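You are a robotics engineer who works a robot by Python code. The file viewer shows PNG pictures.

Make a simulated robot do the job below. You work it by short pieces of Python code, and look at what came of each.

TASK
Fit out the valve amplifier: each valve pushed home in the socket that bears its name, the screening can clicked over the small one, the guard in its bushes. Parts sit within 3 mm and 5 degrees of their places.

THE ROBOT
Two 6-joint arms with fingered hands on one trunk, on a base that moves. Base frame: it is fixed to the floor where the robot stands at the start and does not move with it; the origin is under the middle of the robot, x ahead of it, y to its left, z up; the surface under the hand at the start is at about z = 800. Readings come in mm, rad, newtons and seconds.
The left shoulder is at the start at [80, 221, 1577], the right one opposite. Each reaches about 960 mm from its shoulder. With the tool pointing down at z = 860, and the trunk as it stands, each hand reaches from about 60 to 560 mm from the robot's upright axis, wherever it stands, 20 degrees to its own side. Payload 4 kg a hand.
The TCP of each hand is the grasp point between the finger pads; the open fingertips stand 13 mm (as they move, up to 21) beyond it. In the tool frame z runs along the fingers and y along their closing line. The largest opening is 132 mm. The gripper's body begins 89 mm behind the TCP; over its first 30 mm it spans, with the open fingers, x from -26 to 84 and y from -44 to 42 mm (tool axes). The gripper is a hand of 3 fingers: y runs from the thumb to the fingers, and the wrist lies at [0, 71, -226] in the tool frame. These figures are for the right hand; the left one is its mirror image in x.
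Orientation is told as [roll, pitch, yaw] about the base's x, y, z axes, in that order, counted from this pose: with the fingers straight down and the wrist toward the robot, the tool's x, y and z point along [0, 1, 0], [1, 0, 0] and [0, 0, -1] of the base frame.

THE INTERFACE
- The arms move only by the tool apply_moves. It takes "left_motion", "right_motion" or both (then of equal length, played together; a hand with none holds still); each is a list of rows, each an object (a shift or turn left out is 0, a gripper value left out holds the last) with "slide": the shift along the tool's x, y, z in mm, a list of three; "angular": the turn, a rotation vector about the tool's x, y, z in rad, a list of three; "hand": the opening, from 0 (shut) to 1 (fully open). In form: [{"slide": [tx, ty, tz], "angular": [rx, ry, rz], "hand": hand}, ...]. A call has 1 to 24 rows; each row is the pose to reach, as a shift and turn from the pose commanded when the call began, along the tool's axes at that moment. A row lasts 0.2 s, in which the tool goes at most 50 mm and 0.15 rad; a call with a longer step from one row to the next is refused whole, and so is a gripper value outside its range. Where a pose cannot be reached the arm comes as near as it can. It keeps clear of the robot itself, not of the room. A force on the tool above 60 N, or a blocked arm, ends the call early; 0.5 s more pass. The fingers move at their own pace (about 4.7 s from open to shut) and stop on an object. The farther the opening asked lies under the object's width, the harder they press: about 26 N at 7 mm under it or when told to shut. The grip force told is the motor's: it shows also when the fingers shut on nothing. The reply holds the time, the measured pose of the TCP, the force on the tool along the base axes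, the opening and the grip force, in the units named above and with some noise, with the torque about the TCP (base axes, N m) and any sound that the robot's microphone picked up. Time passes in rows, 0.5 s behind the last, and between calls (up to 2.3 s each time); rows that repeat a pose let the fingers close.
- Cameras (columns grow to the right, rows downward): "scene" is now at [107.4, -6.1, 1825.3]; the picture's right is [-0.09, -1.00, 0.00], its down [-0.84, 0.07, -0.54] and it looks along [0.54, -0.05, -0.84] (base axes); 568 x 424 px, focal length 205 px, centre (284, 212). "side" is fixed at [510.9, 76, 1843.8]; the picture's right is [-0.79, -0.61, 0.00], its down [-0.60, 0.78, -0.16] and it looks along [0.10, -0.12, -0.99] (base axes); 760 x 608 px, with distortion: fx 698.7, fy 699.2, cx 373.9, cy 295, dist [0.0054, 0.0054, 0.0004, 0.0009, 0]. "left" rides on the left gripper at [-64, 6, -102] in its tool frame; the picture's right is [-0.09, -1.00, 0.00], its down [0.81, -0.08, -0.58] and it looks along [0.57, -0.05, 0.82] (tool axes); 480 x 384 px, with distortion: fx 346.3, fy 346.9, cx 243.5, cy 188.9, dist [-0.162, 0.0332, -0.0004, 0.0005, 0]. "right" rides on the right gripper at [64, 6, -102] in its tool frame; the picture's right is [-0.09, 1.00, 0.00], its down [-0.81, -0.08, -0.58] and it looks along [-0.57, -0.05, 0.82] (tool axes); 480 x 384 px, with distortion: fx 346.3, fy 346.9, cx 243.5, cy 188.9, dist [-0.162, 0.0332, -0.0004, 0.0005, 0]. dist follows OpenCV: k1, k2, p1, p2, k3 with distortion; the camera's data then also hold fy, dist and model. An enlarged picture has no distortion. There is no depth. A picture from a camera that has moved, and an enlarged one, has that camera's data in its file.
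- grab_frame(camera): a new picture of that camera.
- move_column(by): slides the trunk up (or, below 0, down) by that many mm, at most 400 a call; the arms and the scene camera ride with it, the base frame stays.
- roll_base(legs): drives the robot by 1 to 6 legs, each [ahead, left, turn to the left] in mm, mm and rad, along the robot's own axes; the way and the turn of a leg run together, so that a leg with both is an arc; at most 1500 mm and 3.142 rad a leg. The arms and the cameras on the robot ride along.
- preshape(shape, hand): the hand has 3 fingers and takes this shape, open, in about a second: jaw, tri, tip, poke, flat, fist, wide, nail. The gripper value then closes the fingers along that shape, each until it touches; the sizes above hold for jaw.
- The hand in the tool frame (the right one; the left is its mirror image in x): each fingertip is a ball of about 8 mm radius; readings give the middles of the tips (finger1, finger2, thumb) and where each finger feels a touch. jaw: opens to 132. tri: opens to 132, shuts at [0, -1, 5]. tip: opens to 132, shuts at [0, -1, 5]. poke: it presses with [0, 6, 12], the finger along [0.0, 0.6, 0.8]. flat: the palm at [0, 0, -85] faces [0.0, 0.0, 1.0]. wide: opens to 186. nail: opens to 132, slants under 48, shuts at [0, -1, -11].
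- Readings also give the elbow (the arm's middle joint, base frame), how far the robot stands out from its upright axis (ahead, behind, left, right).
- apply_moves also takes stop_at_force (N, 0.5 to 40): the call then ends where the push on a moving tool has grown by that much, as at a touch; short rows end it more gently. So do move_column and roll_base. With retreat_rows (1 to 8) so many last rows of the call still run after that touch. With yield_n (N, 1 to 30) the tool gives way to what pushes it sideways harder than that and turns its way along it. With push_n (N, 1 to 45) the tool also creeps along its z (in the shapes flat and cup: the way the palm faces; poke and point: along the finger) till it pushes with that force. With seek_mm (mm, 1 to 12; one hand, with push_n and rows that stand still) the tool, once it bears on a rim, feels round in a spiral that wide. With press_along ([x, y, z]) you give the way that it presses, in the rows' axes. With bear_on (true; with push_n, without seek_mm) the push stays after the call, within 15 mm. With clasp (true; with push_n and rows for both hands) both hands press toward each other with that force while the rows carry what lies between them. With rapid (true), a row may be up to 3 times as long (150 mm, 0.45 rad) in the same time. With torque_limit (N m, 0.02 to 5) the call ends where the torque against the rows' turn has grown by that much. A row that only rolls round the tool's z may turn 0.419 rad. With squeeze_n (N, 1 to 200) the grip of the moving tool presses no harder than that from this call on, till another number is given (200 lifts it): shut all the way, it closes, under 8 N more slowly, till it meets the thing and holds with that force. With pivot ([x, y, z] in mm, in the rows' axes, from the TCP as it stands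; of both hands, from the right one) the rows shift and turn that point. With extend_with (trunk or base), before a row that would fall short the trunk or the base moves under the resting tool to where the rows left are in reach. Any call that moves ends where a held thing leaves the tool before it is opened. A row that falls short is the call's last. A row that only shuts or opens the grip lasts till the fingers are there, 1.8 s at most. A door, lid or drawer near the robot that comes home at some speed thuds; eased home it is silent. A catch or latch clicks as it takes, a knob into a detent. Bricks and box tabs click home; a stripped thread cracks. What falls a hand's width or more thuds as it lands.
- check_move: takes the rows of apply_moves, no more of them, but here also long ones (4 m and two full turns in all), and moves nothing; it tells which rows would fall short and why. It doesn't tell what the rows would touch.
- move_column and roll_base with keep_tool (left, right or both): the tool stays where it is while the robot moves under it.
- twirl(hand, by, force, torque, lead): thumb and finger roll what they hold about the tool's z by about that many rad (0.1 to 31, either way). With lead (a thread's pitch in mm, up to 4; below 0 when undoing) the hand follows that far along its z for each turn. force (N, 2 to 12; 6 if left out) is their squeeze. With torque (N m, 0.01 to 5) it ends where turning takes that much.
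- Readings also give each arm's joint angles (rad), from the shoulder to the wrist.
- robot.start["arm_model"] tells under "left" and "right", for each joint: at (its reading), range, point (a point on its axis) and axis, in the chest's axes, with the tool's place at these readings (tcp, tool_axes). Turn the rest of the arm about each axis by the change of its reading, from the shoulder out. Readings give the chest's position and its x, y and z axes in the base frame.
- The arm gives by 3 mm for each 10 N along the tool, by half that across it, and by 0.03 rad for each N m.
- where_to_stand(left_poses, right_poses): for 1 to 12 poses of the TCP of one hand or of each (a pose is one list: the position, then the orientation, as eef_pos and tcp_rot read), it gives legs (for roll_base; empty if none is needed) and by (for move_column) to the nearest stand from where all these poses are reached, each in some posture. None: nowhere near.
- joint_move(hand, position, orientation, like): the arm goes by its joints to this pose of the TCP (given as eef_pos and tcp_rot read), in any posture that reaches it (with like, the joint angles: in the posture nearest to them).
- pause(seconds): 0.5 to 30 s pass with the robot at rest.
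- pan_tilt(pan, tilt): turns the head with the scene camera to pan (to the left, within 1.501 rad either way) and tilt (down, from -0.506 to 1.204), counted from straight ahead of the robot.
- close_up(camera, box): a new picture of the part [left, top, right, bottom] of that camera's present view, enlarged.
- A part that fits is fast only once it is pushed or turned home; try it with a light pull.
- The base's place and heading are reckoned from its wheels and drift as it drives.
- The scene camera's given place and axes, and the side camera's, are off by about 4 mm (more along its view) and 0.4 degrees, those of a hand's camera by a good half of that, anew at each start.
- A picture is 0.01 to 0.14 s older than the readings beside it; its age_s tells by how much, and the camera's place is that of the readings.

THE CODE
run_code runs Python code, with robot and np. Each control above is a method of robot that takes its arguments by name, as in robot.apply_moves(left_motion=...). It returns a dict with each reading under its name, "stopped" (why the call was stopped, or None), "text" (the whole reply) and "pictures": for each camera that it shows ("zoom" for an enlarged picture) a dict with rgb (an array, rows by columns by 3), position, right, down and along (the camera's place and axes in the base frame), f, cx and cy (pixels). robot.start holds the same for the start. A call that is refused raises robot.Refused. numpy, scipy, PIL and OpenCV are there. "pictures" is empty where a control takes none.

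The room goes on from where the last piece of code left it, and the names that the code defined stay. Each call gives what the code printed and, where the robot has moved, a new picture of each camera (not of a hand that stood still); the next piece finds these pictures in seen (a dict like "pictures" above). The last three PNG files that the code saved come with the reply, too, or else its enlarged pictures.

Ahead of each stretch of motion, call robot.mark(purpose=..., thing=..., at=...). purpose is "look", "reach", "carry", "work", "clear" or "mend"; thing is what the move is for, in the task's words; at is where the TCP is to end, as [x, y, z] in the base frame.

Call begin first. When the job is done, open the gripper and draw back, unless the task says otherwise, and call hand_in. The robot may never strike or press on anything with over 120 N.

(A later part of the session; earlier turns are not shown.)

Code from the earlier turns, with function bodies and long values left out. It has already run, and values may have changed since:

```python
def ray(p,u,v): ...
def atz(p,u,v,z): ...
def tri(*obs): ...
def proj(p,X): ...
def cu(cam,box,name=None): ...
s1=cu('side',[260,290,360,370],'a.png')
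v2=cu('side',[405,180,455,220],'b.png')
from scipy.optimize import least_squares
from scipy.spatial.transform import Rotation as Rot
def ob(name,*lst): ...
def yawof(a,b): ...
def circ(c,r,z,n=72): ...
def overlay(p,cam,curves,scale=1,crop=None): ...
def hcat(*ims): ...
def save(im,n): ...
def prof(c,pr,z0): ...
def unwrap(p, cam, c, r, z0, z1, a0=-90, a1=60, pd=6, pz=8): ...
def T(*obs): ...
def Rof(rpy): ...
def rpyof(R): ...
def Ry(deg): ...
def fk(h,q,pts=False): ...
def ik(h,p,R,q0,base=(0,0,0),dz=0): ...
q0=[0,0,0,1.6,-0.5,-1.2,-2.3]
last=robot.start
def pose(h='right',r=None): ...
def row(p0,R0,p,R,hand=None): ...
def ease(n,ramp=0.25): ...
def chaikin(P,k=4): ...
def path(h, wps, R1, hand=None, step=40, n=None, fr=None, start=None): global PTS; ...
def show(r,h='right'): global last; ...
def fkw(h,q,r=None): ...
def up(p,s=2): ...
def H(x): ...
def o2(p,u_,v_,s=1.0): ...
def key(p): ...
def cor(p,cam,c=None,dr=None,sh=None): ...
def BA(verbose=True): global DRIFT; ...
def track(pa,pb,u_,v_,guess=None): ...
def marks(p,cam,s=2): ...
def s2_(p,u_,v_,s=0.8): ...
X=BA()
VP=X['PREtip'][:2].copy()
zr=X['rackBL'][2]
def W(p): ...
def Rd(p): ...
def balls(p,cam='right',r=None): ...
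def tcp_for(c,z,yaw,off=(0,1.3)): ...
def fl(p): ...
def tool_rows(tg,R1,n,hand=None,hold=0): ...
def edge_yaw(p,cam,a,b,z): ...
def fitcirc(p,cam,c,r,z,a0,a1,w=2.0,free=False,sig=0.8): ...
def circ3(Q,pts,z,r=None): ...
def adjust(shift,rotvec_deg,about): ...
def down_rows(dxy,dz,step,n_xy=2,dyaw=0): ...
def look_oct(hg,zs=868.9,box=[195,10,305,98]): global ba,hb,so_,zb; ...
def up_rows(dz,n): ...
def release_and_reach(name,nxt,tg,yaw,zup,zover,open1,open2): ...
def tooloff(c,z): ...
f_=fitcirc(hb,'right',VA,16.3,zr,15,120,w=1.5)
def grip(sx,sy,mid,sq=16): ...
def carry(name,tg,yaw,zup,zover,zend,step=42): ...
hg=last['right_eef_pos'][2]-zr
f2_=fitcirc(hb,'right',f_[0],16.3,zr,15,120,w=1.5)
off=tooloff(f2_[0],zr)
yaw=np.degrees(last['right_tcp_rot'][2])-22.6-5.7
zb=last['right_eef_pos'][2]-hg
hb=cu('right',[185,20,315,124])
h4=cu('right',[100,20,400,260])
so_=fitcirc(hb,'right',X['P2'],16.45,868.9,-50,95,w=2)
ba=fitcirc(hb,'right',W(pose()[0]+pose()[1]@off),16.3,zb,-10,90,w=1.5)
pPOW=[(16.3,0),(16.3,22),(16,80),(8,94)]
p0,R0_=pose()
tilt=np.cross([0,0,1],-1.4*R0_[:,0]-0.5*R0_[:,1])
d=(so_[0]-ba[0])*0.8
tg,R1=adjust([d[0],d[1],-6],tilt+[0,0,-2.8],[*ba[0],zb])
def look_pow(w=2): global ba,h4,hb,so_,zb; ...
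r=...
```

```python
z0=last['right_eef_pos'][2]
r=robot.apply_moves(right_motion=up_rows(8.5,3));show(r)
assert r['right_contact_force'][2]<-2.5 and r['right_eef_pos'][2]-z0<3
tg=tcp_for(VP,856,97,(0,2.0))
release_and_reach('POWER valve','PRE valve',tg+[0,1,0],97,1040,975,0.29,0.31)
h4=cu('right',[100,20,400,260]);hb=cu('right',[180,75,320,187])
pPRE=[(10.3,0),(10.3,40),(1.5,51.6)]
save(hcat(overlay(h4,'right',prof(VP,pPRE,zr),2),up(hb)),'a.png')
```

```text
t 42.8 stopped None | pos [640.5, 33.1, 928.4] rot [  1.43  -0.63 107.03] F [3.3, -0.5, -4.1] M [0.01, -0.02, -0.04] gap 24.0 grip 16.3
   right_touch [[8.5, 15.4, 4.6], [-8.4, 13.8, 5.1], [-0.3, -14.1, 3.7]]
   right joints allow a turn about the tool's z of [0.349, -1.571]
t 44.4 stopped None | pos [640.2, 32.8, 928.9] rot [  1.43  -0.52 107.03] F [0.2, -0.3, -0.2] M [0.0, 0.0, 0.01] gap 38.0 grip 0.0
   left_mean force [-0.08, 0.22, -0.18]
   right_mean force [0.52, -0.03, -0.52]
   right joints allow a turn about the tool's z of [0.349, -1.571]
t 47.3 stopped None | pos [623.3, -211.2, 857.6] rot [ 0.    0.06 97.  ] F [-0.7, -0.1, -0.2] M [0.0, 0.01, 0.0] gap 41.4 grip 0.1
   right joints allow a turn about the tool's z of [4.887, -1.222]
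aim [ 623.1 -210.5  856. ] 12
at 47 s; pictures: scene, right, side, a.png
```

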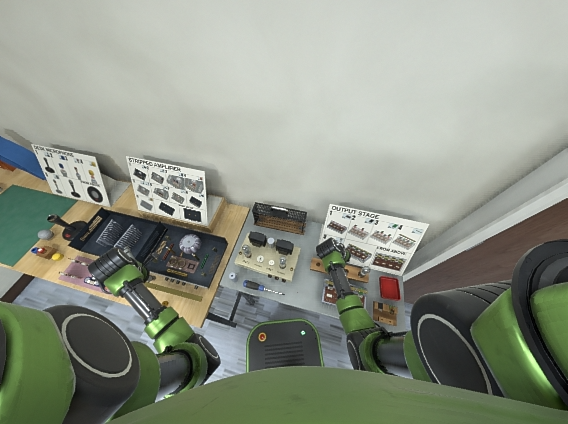

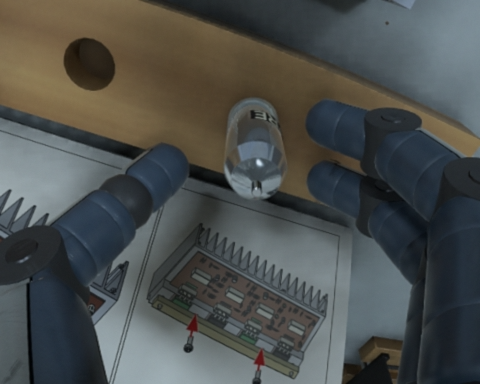

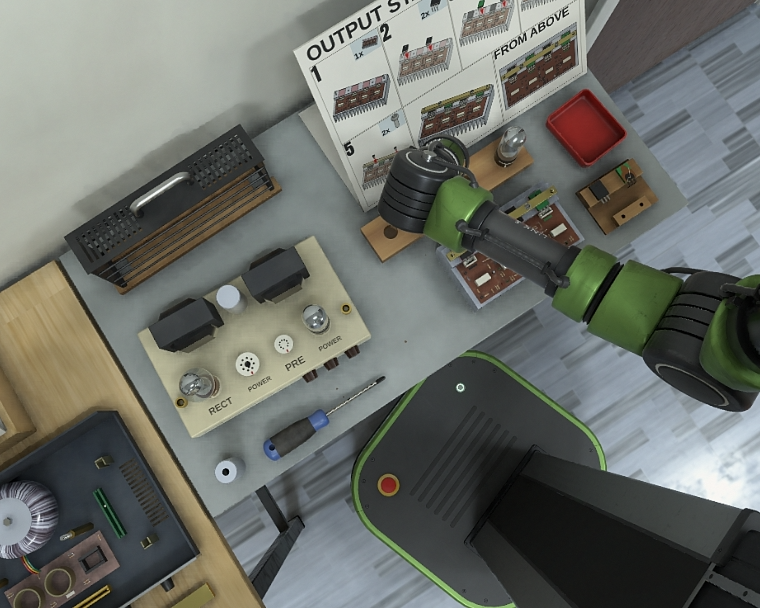

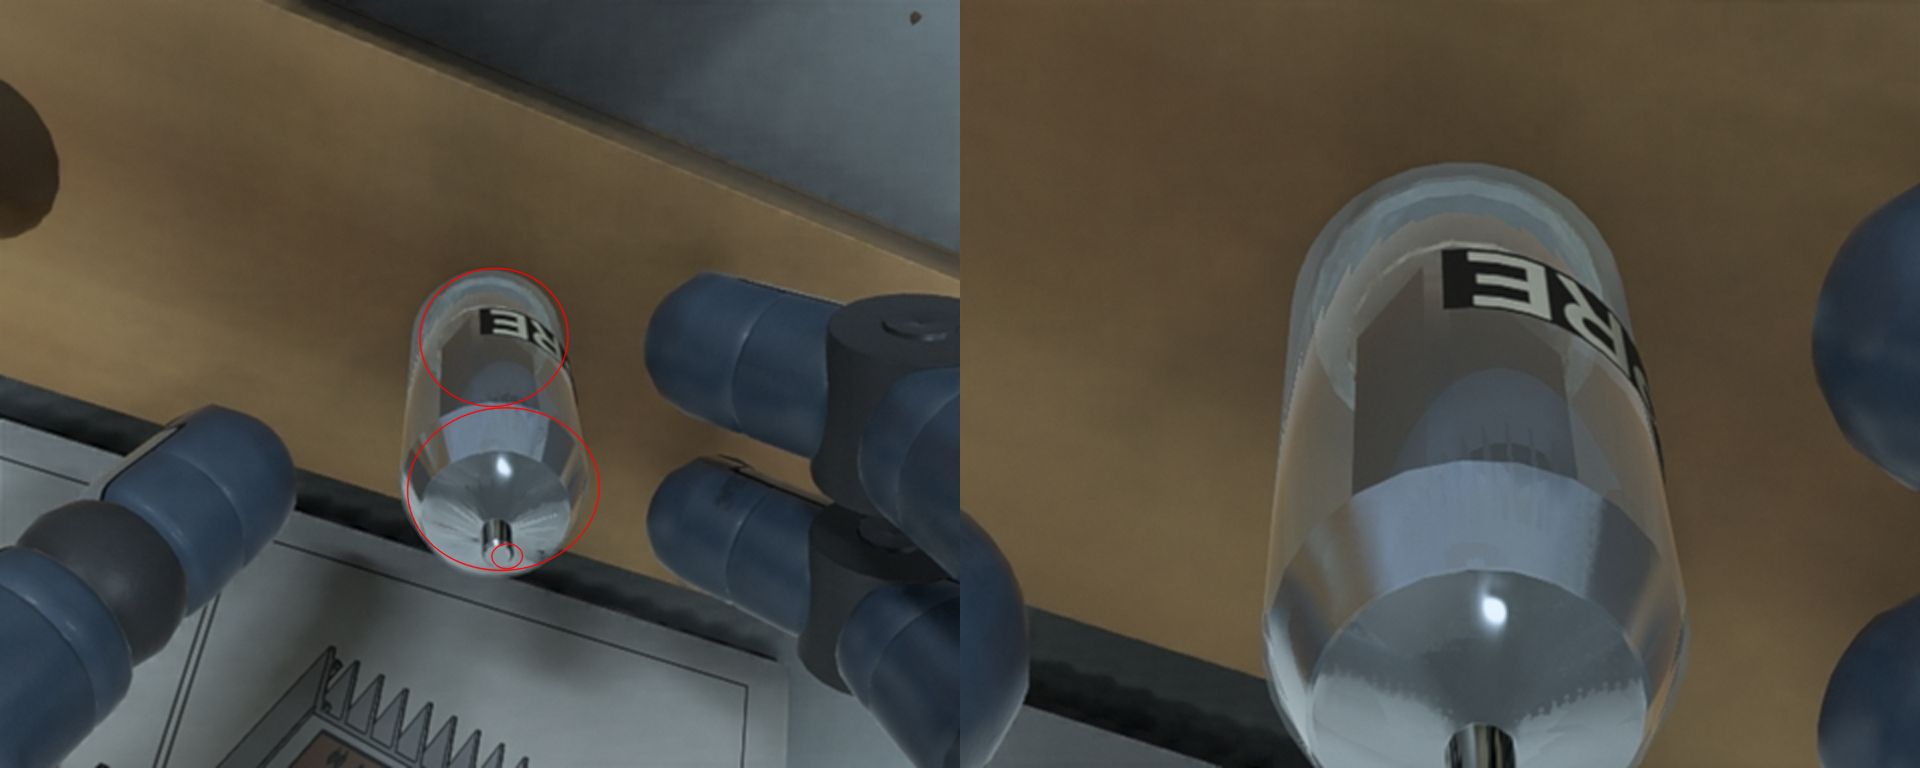

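```python
f_=fitcirc(hb,'right',VP+[0,-0.8],10.3,zr,-60,80,w=1.0,free=True);print(f_,VP,tooloff(f_[0],852))
print('tip',atz(cor(h4,'right'),H(498),H(553),876.1))
print('anode',edge_yaw(hb,'right',(H(1424-960),H(268)),(H(1356-960),H(335)),834),edge_yaw(v2,'side',(350,378),(433,397),862))
save(np.vstack([unwrap(hb,'right',f_[0],10.7,826,850,-100,50),unwrap(v2,'side',VP,10.7,826,850,-100,50)]),'a.png')
print('socket',fitcirc(s1,'side',X['PRE'],13,863.8,0,360,free=True,w=0.7))
hbP=hb
```

```text
(array([ 625.58, -211.26]), 10.36, 0.01) [ 625.20806705 -210.31750115] [-0.03  0.72  5.6 ]
tip [ 624.88316831 -211.18872703  876.1       ]
anode -41.8 24.0
socket (array([664.01,  85.06]), 13.17, 0.02)
at 47 s; pictures: a.png
```

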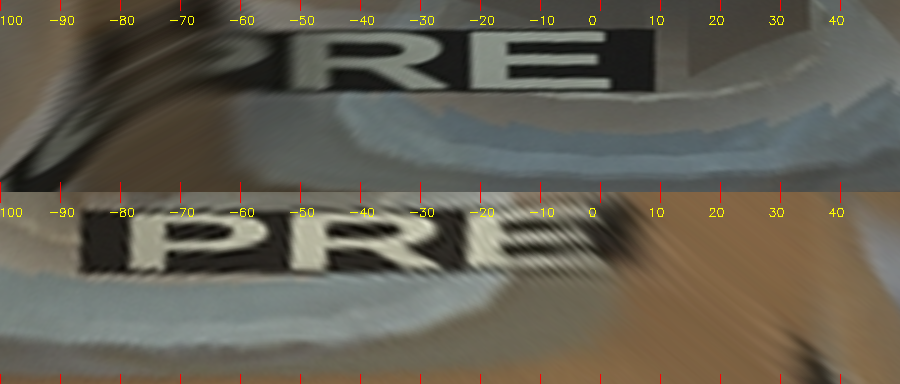

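```python
grip(0,-0.9,0.25,sq=16)
hg=last['right_eef_pos'][2]-zr;hb=cu('right',[180,85,330,205])
f2_=fitcirc(hb,'right',f_[0],10.36,zr,-40,80,w=1.5);off=tooloff(f2_[0],zr);print(hg,f2_,off)
save(hcat(up(hb),overlay(hb,'right',prof(f2_[0],pPRE,zr),2)),'a.png');save(unwrap(hb,'right',f2_[0],10.7,826,850,-100,50),'b.png')
```

```text
t 49.9 stopped None | pos [625.1, -213.7, 857.1] rot [-0.06  0.06 97.  ] F [-0.6, -0.3, 0.3] M [-0.01, 0.0, 0.0] gap 12.7 grip 11.2
   right_touch [[8.6, 9.9, 5.6], [-6.6, 7.3, 5.5], [-0.3, -7.8, 2.9]]
   right joints allow a turn about the tool's z of [4.887, -1.222]
32.60602998933723 (array([ 625.79, -212.99]), 10.36, 0.02) [ 1.49  1.71 32.6 ]
at 50 s; pictures: scene, right, side, a.png, b.png
```

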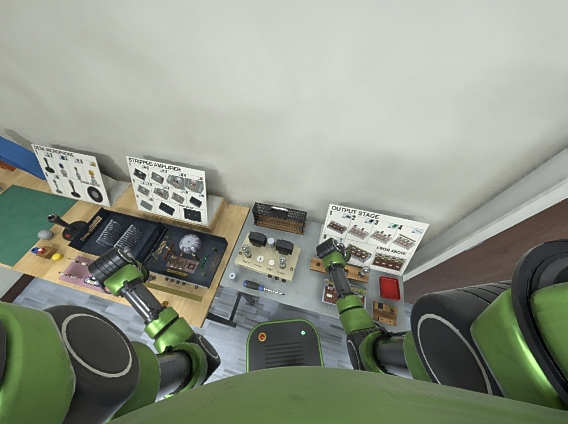

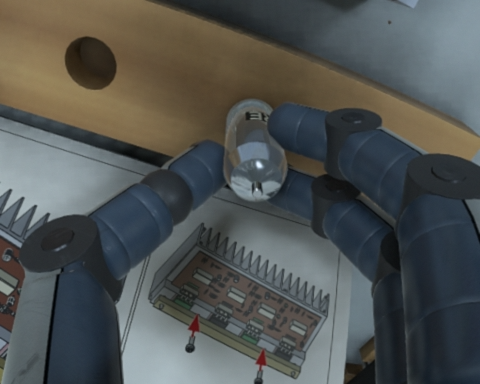

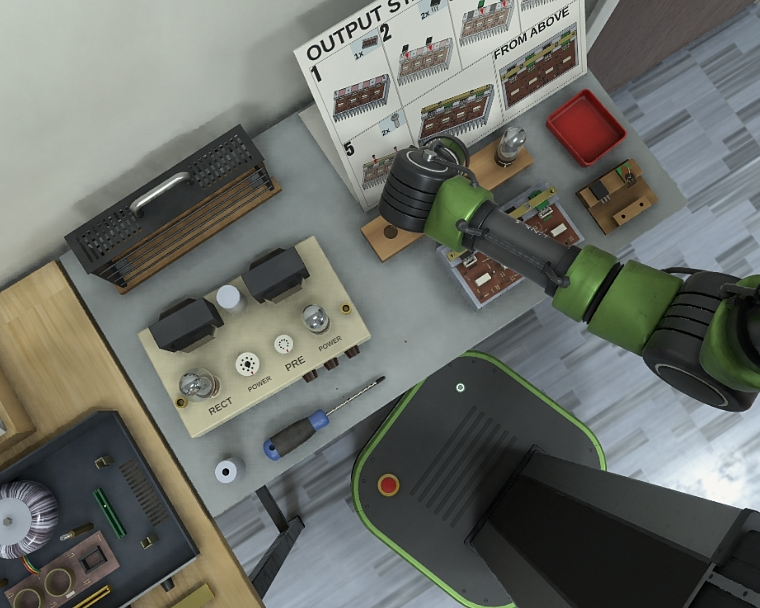

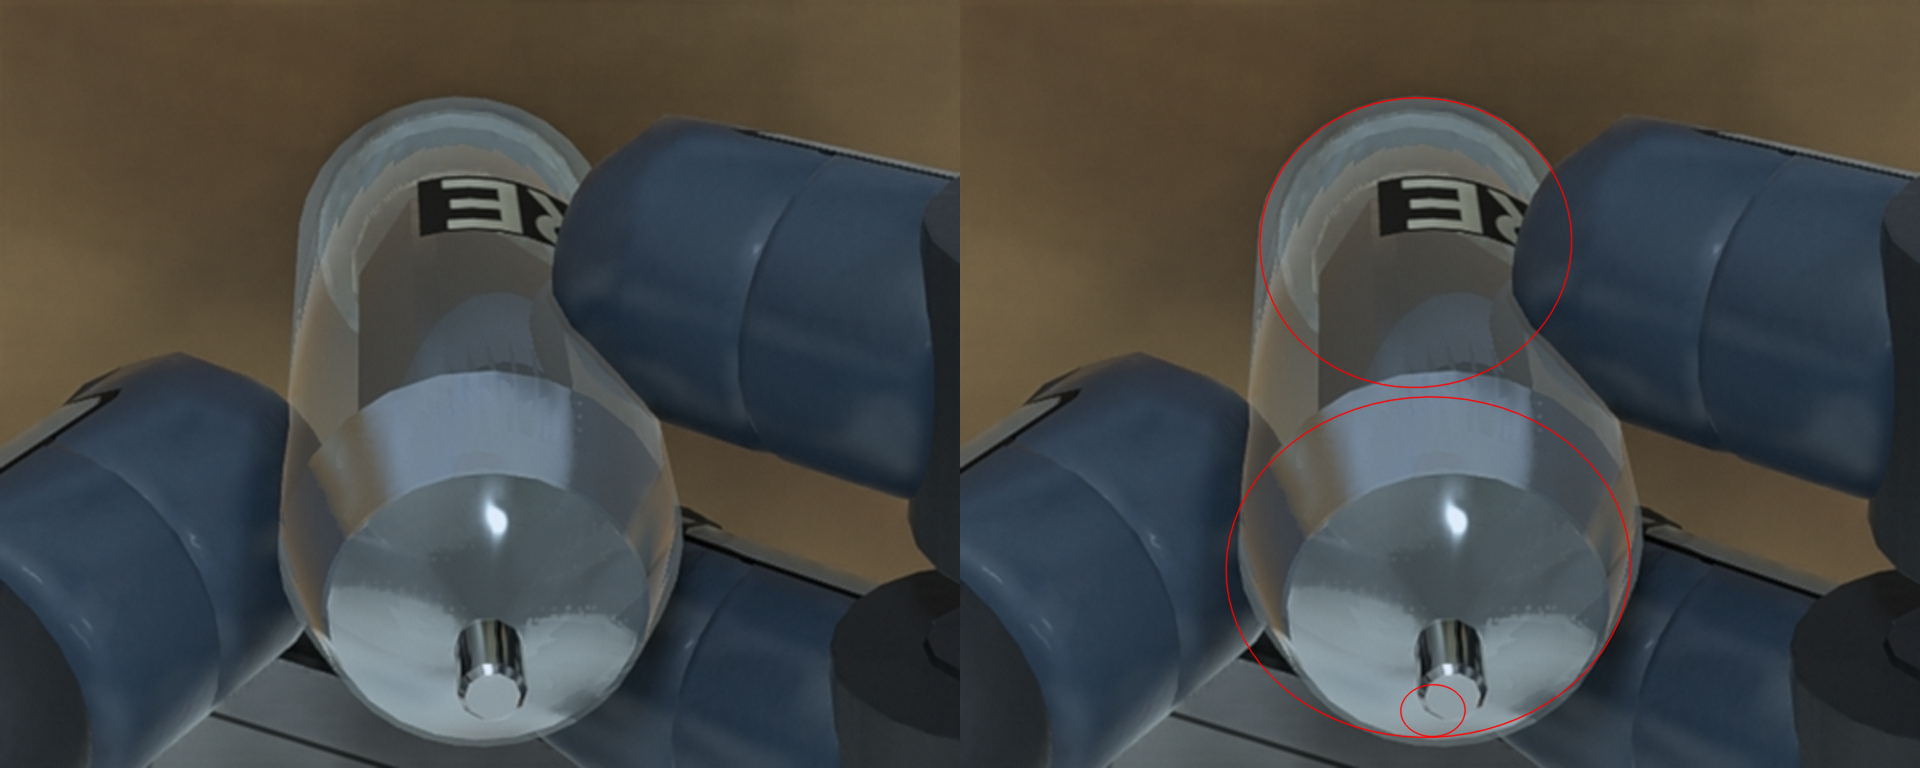

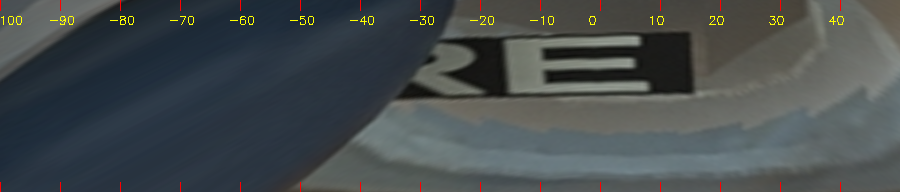

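```python
yaw=107.0;zs=863.8
tg=tcp_for(X['PRE'],zs+hg+15,yaw,off)+[0,-1,0]
carry('PRE valve',tg,yaw,1030,1062,zs+hg,step=38)
def look_pre(w=2):
    global so_,ba,zb,hb,tip0
    zb=last['right_eef_pos'][2]-hg
    hb=cu('right',[170,70,335,202])
    so_=fitcirc(hb,'right',so_[0],13.17,zs,-30,90,w=w);ba=fitcirc(hb,'right',W(pose()[0]+pose()[1]@off),10.36,zb,-30,90,w=0.8);print(so_,ba,round(zb-zs,1))
    save(hcat(up(hb),overlay(hb,'right',[circ(so_[0],13.17,zs)]+prof(ba[0],pPRE,zb),2)),'a.png')
    save(unwrap(hb,'right',ba[0],10.7,zb+1.5,zb+25.5,-60,90),'b.png')
so_=(X['PRE'],);look_pre()
```

```text
Traceback (most recent call last):
  File "code40", line 4, in <module>
    carry('PRE valve',tg,yaw,1030,1062,zs+hg,step=38)
    ~~~~~^^^^^^^^^^^^^^^^^^^^^^^^^^^^^^^^^^^^^^^^^^^^
  File "code34", line 8, in carry
    assert c.startswith('every row') and last['right_grip_force']>8 and len(last['right_touch'])==3,c
           ^^^^^^^^^^^^^^^^^^^^^^^^^^^^^^^^^^^^^^^^^^^^^^^^^^^^^^^^^^^^^^^^^^^^^^^^^^^^^^^^^^^^^^^^
AssertionError: right hand would fall short: row 11, 12, 13 (row 11: joint 5 at its end (1 is at the shoulder); short by 26.0 mm and 0.017 rad; another posture of the arm reaches the last pose; with extend_with the robot looks for a place from which the rows are in reach)
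right fingertips at the last pose, as now bent (base frame): [[647.0, 96.0, 907.0], [671.0, 99.0, 907.0], [667.0, 72.0, 909.0]]
at 50 s; pictures: scene, side
```

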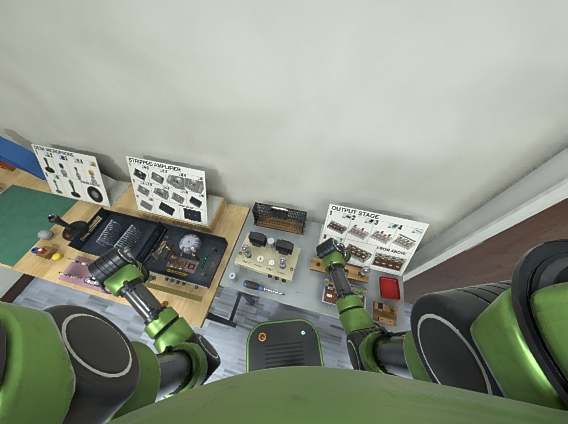

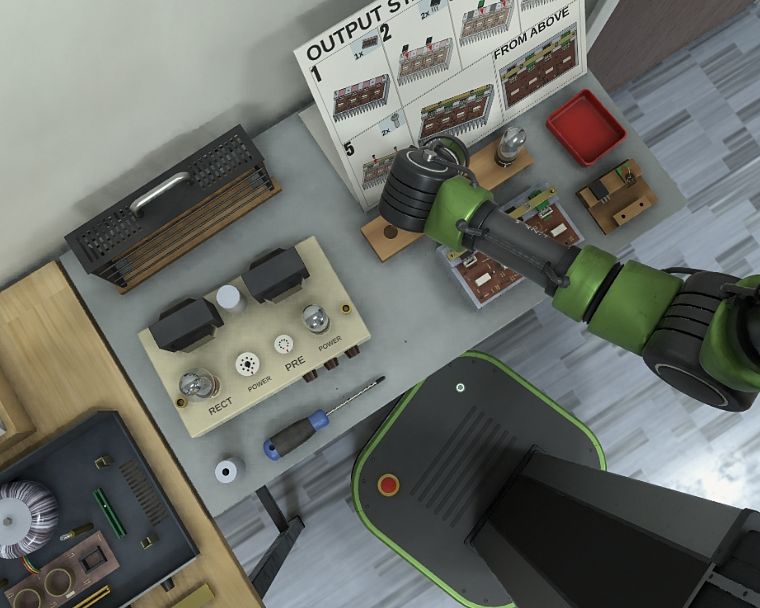

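```python
def valve_dist(P,c,pr,z0):
    rr_=np.linalg.norm(P[:,:2]-c[:2],axis=1);h=P[:,2]-z0
    hs=np.linspace(0,pr[-1][1],120);rs=np.interp(hs,[a[1] for a in pr],[a[0] for a in pr])
    return np.min(np.hypot(np.maximum(rr_[:,None]-rs,0),h[:,None]-hs),axis=1)
oPOW=[(16.3,0),(16.3,80),(14,88),(8,94),(0,96)];oREC=[(16.3,0),(16.3,22),(23,52),(23,66),(15,82),(15,95),(8,105),(0,108)];oPRE=[(10.5,0),(10.5,43),(2,53)]
def hand_pts(y):
    o=[]
    for x,sg in((12,1),(-12,1),(0,-1)):
        for t in np.linspace(0,1,5): o.append([x,sg*(y+t*(48-y*0.65)),5-t*36,8+3*t])
        for t in np.linspace(0,1,4): o.append([x,sg*((48+y*.35)*(1-t)+32*t),-31-t*58,11])
    o+=[[68,6,-106,18],[0,0,-115,30]];return np.array(o)
def clearance(rows,y,extra,obst):
    p0,R0=pose();S=np.vstack([hand_pts(y)]+([np.array(extra,float)] if len(extra) else []));V=np.array([[0]*6]+[q['slide']+q['angular'] for q in rows]);out={}
    for s in np.linspace(0,len(rows),len(rows)*5):
        v=np.array([np.interp(s,np.arange(len(V)),V[:,j]) for j in range(6)]);P=W(p0+R0@v[:3]+S[:,:3]@(R0@Rot.from_rotvec(v[3:]).as_matrix()).T)
        for n,pr in obst:
            d=(valve_dist(P,X[n],pr,X[n][2])-S[:,3]).min()
            if d<out.get(n,(1e9,))[0]: out[n]=(round(d,1),round(s,1))
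    return out
p0,R0_=pose()
rows=path('right',[p0+[0,0,110],[628,-20,1020],[tg[0]-3,tg[1]+2,1022],tg],Ry(yaw),step=36,fr=[0,1,1,1])
print(len(rows),clearance(rows,15,[[0,2,22,11],[0,2,34,7]],[('P2',oPOW),('RECT',oREC)]))
c=robot.check_move(right_motion=rows)['text'];print(c)
for t in PTS[6:]: print(t.round(1),ik('right',t[:3],Ry(97+10*t[3]),q0,(227,60,0),0)[0].round(2))
```

```text
17 {'P2': (10.8, 15.6), 'RECT': (41.6, 17.0)}
every row is in reach
right fingertips at the last pose, as now bent (base frame): [[647.0, 96.0, 907.0], [671.0, 99.0, 907.0], [667.0, 72.0, 909.0]]
[ 626.6 -116.4  993.7    0.5] [-0.36 -0.15  0.    1.89 -0.71 -1.79 -1.57]
[ 627.6  -82.  1002.6    0.7] [-0.45 -0.11  0.    1.88 -0.71 -1.86 -1.53]
[ 630.   -47.3 1010.5    0.8] [-0.54 -0.07  0.    1.85 -0.72 -1.91 -1.5 ]
[ 634.3  -12.6 1016.7    0.9] [-0.61 -0.01  0.    1.81 -0.72 -1.96 -1.47]
[ 641.4   22.1 1020.6    1. ] [-0.67  0.06  0.    1.74 -0.71 -1.99 -1.43]
[ 651.7   55.8 1018.     1. ] [-0.72  0.14  0.    1.64 -0.7  -2.   -1.38]
[659.9  79.6 994.9   1. ] [-0.75  0.19  0.    1.5  -0.67 -1.95 -1.3 ]
[662.4  84.1 961.9   1. ] [-0.75  0.21  0.    1.38 -0.65 -1.88 -1.23]
[663.2  84.  936.7   1. ] [-0.75  0.22  0.    1.3  -0.64 -1.81 -1.18]
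[663.7  83.7 919.9   1. ] [-0.75  0.23  0.    1.23 -0.63 -1.77 -1.15]
[663.9  83.6 911.4   1. ] [-0.75  0.24  0.    1.2  -0.63 -1.75 -1.13]
at 50 s; pictures: scene, side
```

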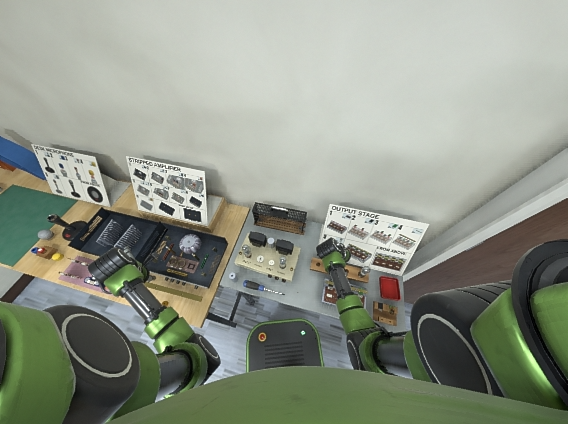

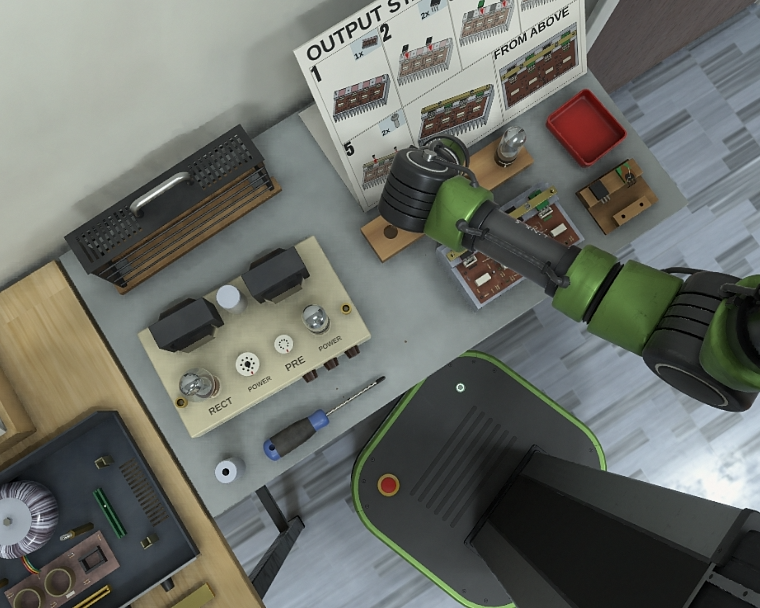

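```python
rows=path('right',[p0+[0,0,110],[628,-20,1020],[tg[0]-3,tg[1]+2,1022],tg],Ry(yaw),step=36,fr=[0,1.6,1.5,1])
robot.mark(purpose='carry',thing='PRE valve',at=fl([tg[0],tg[1],zs+hg]))
r=robot.apply_moves(right_motion=rows);show(r);print(tg)
def look_pre(w=2):
    global so_,ba,zb,hb
    zb=last['right_eef_pos'][2]-hg
    hb=cu('right',[170,70,335,202])
    so_=fitcirc(hb,'right',so_[0],13.17,zs,-30,90,w=w);ba=fitcirc(hb,'right',W(pose()[0]+pose()[1]@off),10.36,zb,-30,90,w=0.8);print(so_,ba,round(zb-zs,1))
    save(hcat(up(hb),overlay(hb,'right',[circ(so_[0],13.17,zs)]+prof(ba[0],pPRE,zb),2)),'a.png')
    save(unwrap(hb,'right',ba[0],10.7,zb+1.5,zb+25.5,-60,90),'b.png')
so_=(X['PRE'],);look_pre()
```

```text
t 53.8 stopped None | pos [664.2, 85.8, 912.1] rot [ -0.23   0.11 107.37] F [0.3, 0.0, -0.1] M [0.02, -0.02, 0.0] gap 11.6 grip 11.0
   right_touch [[9.2, 10.4, 4.6], [-7.8, 6.9, 4.4], [-0.3, -8.0, 3.7]]
   right joints allow a turn about the tool's z of [0.698, -1.745]
[663.90173839  83.55926484 911.40602999]
(array([663.55,  84.3 ]), 13.17, 0.14) (array([664.95,  86.42]), 10.36, 0.22) 15.7
at 54 s; pictures: scene, right, side, a.png, b.png
```

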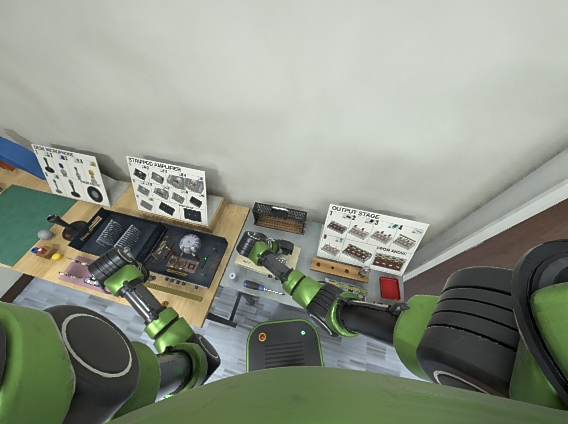

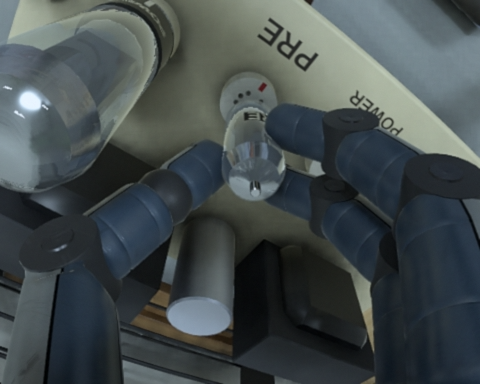

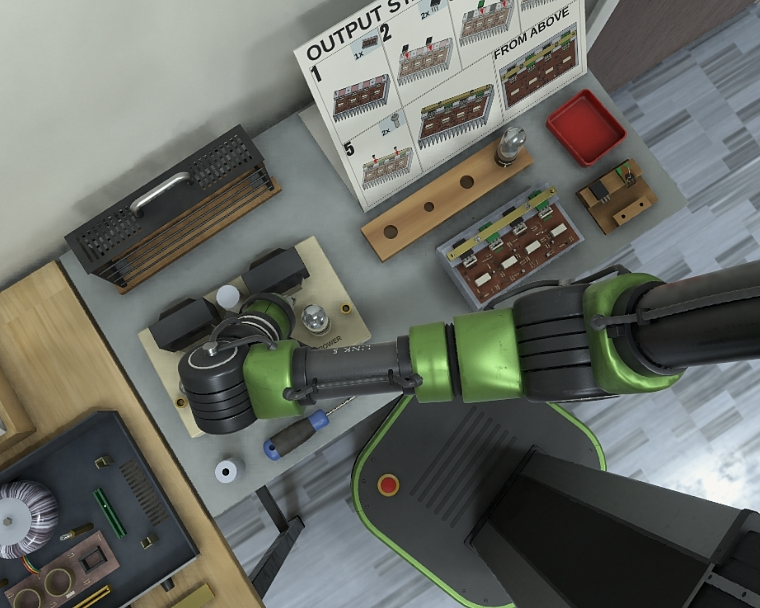

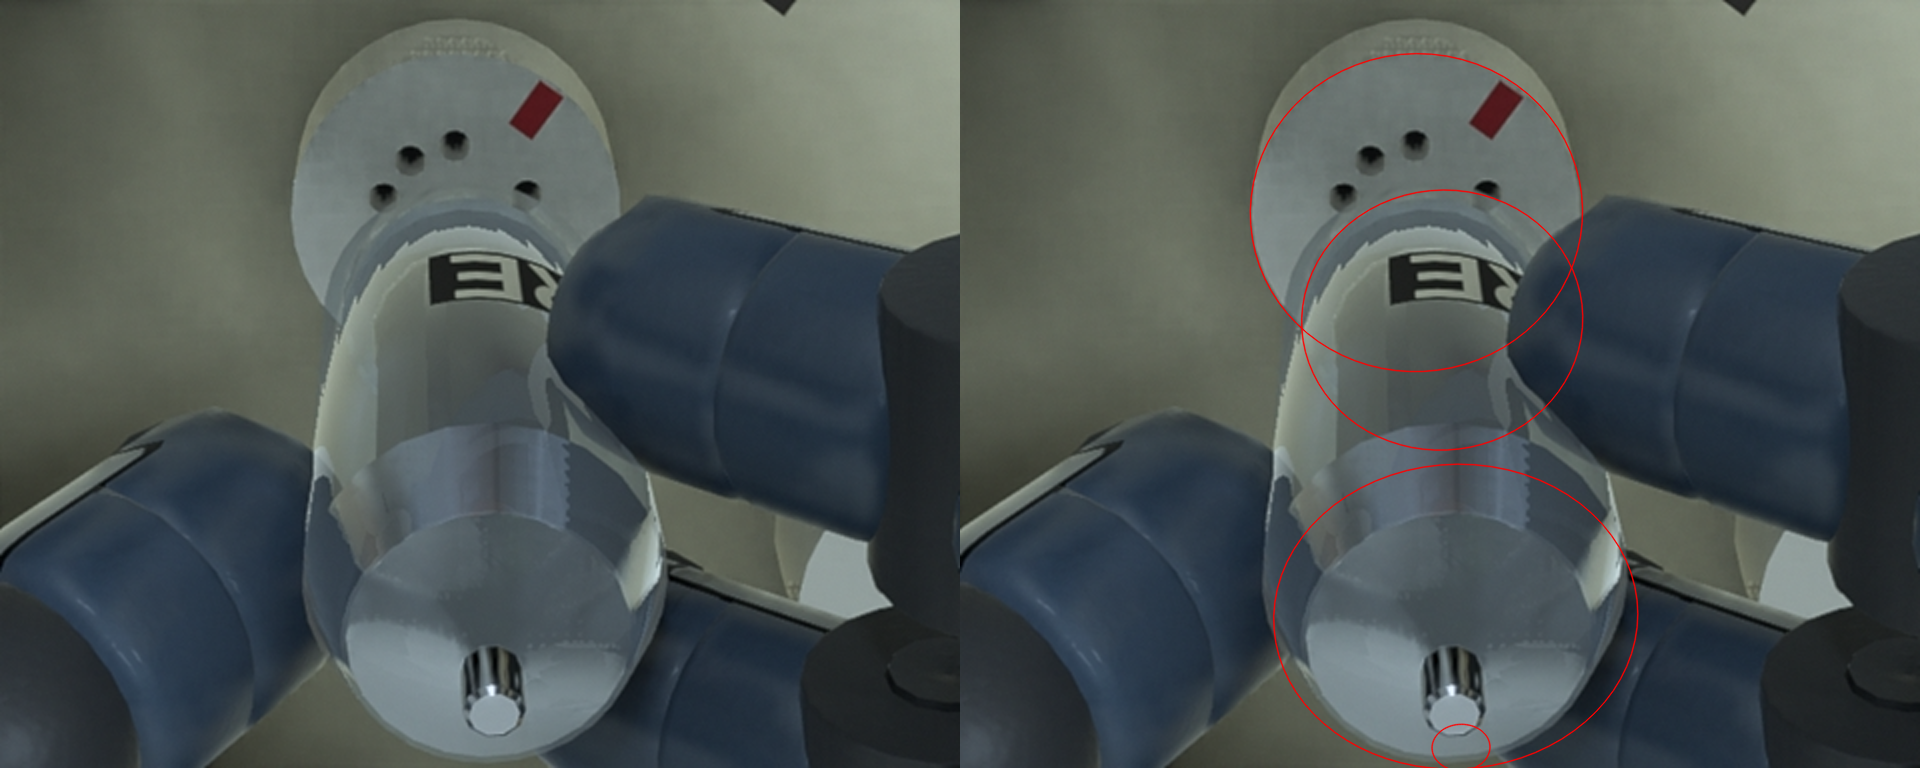

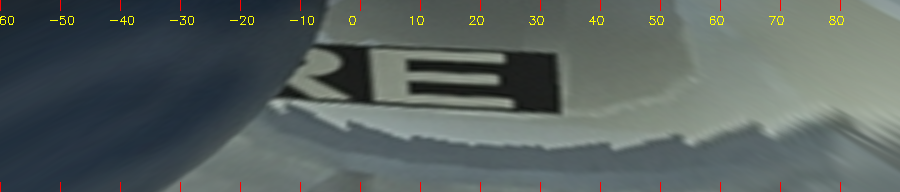

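```python
def fit_pre(p,zb,pip,lab0,lab1,sil,edge,c0,k0,hp=50.8,rg=10.36):
    q=cor(p,'right')
    def f(x):
        Rt=Rot.from_rotvec([x[3],x[4],0]).as_matrix();c=x[:3];ax=Rt[:,2];a=x[5]+np.radians(48)
        P=c+np.array([[0,0,hp],[-10.7*np.cos(a),-10.7*np.sin(a),14.1],[-10.7*np.cos(a),-10.7*np.sin(a),21.9]])@Rt.T
        r=list(((proj(q,P)-H(np.array([pip,lab0,lab1],float)))/0.6).ravel())
        for s in sil:
            o,d=ray(q,H(s[0]),H(s[1]));n=np.cross(d,ax);r.append((abs((c-o)@n)/np.linalg.norm(n)-rg)/0.1)
        for s in edge:
            o,d=ray(q,H(s[0]),H(s[1]));P=o+d*((c-o)@ax)/(d@ax);r.append((np.linalg.norm(P-c)-10.36)/0.15)
        r.append((c[2]-zb)/0.5);return r
    s=least_squares(f,[c0[0],c0[1],zb,0,0,np.radians(k0)],x_scale='jac');print(s.x[:3].round(2),np.degrees(s.x[3:]).round(1),np.round(s.fun,1));return s.x
hq=dict(hbP)
pp=proj(cor(hbP,'right'),[624.88,-211.19,876.1])[0]*2+.5
fit_pre(hbP,zr,pp,(481,250),(484,309),[(332,300),(320,460),(304,620),(727,620),(712,530)],[(350,237),(420,178),(500,163),(580,182),(650,255)],VP,-39)
xv=fit_pre(hb,zb,(493,714),(428,257),(430,305),[(330,292),(321,380),(305,560),(652,490),(665,570)],[(345,250),(380,213),(550,220)],ba[0],-22)
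Q=cor(hb,'right');Ph=np.array([atz(Q,H(a),H(b),zs)[:2] for a,b in[(526,194),(455,144),(410,160),(383,197)]])
an=np.radians(-22.6+np.array([-36,36,72,108]));cs=Ph+5.95*np.c_[np.cos(an),np.sin(an)];print(cs.round(2))
```

```text
[ 625.73 -211.31  824.02] [ -0.3   0.1 -38.9] [ 0.3  0.4  0.1 -0.2 -0.2 -0.5 -0.5 -1.3 -0.  -0.7  0.9  1.9  0.9 -0.5 -0.3 -0.3 -0.9]
[664.92  85.32 879.57] [ -0.4  -1.7 -19.9] [-0.5 -1.1  0.8  2.   0.2  1.5 -1.9 -0.8 -0.6  0.9 -1.6  0.3  0.1 -4.7  0.1]
[[663.4   84.15]
 [663.34  84.27]
 [663.41  84.26]
 [663.4   84.21]]
at 54 s; pictures: none, as the robot has not moved
```

```python
d=(cs.mean(0)-xv[:2])*0.8
tg,R1=adjust([d[0],d[1],-5],[0.2,1.5,-2.2],xv[:3])
r=robot.apply_moves(right_motion=tool_rows(tg,R1,2));show(r);print(tg,np.degrees(rpyof(R1)))
zb=last['right_eef_pos'][2]-hg;hb=cu('right',[170,70,335,202]);save(up(hb),'a.png');print(zb-zs)
```

```text
t 54.7 stopped None | pos [663.5, 84.3, 908.0] rot [  1.03  -0.86 105.02] F [0.3, -0.5, 0.6] M [-0.02, -0.03, 0.0] gap 11.9 grip 10.8
   right_touch [[8.0, 8.7, 5.3], [-6.6, 5.8, 4.9], [-0.1, -8.9, 3.7]]
   right joints allow a turn about the tool's z of [0.698, -1.745]
[663.81630456  84.74430355 907.05600856] [  1.15462928  -0.49763511 105.16753699]
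11.593970010662815
at 55 s; pictures: scene, right, side, a.png
```

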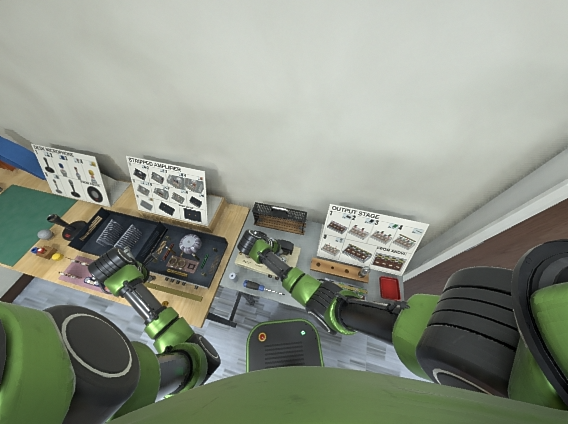

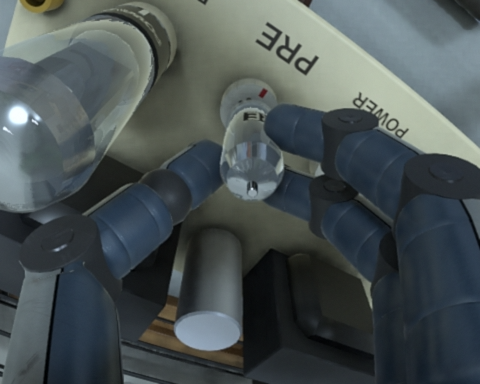

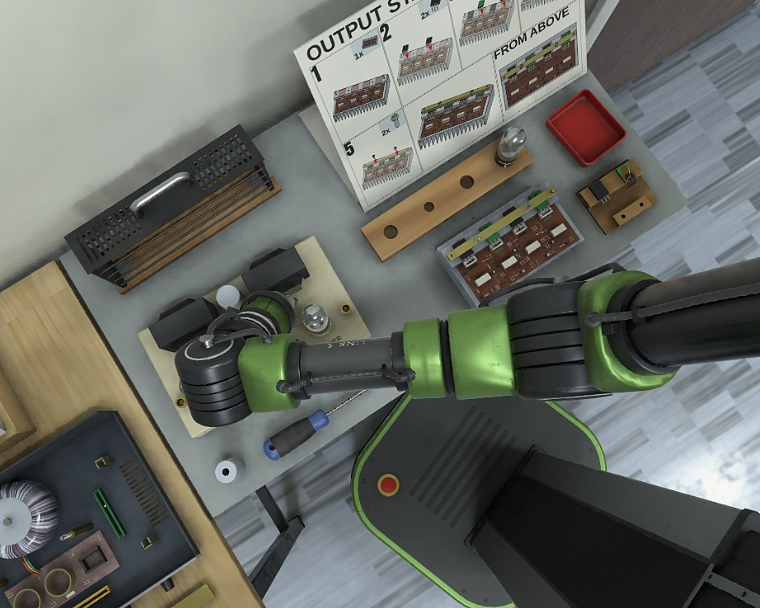

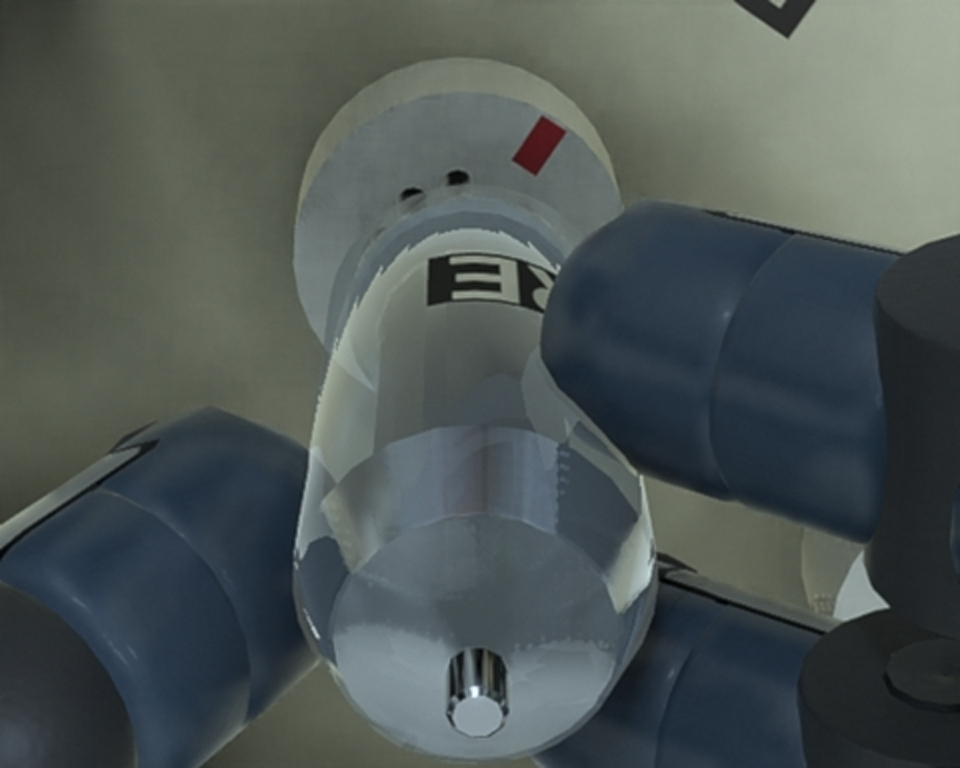

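```python
xv=fit_pre(hb,zb,(477,715),(428,258),(427,307),[(329,300),(322,385),(296,550),(643,490),(655,560)],[(348,250),(385,212),(425,195),(470,188),(550,212),(575,236)],xv,-22)
so_=fitcirc(hb,'right',cs.mean(0),13.17,zs,-50,120,w=1.3);print(so_)
Q=cor(hb,'right');m=atz(Q,H(539),H(145.5),zs)[:2]+10.9*np.array([np.cos(np.radians(-22.6)),np.sin(np.radians(-22.6))]);print(m)
```

```text
[663.31  83.9  874.97] [  1.1  -0.3 -22.9] [ 0.  -0.6  0.4  2.2  0.2  0.4 -0.  -3.  -0.5 -0.4 -0.7  0.4  0.5 -0.6 -0.6 -0.9 -1.9 -0.9]
(array([662.85,  83.58]), 13.17, 0.06)
[662.98180423  83.43691393]
at 55 s; pictures: none, as the robot has not moved
```

```python
robot.mark(purpose='work',thing='PRE valve',at=fl([663.3,84,896.4]))
r=robot.apply_moves(right_motion=down_rows([-0.2,-0.4],10,1.3),stop_at_force=3.5);show(r)
if not r['stopped'] and r['right_contact_force'][2]<2 and r['right_eef_pos'][2]-hg-zs<3.5:
    hb=cu('right',[170,70,335,202]);save(up(hb),'b.png')
    r=robot.apply_moves(right_motion=down_rows([0,0],8,1.2),stop_at_force=13);show(r)
zb=last['right_eef_pos'][2]-hg;hb=cu('right',[170,70,335,202]);save(up(hb),'a.png');print(zb-zs)
```

```text
t 56.7 stopped None | pos [663.9, 84.5, 897.1] rot [  1.03  -0.86 105.02] F [0.6, 0.0, 0.9] M [-0.03, -0.02, 0.01] gap 11.9 grip 11.4
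   right_touch [[8.7, 9.3, 4.8], [-6.9, 5.8, 4.5], [-0.1, -7.9, 3.7]]
   right joints allow a turn about the tool's z of [1.047, -1.745]
t 59.0 stopped stopped in row 7 (right hand): the force on the tool changed by as much as was asked; the commanded pose now lies on the row's line, as far along as the tool got | pos [663.2, 84.8, 894.7] rot [  1.03  -0.86 105.02] F [0.9, -1.3, 3.9] M [0.0, 0.02, -0.03] gap 12.1 grip 16.1
   right_touch [[9.0, 10.1, 3.9], [-6.7, 5.9, 3.9], [-0.3, -7.9, 3.5]]
   right joints allow a turn about the tool's z of [4.189, -1.745]
   heard snap
   stopped in row 7 (right hand) the force on the tool changed by as much as was asked; the commanded pose now lies on the row's line, as far along as the tool got
-1.7060299893371393
at 59 s; pictures: scene, right, side, b.png, a.png
```

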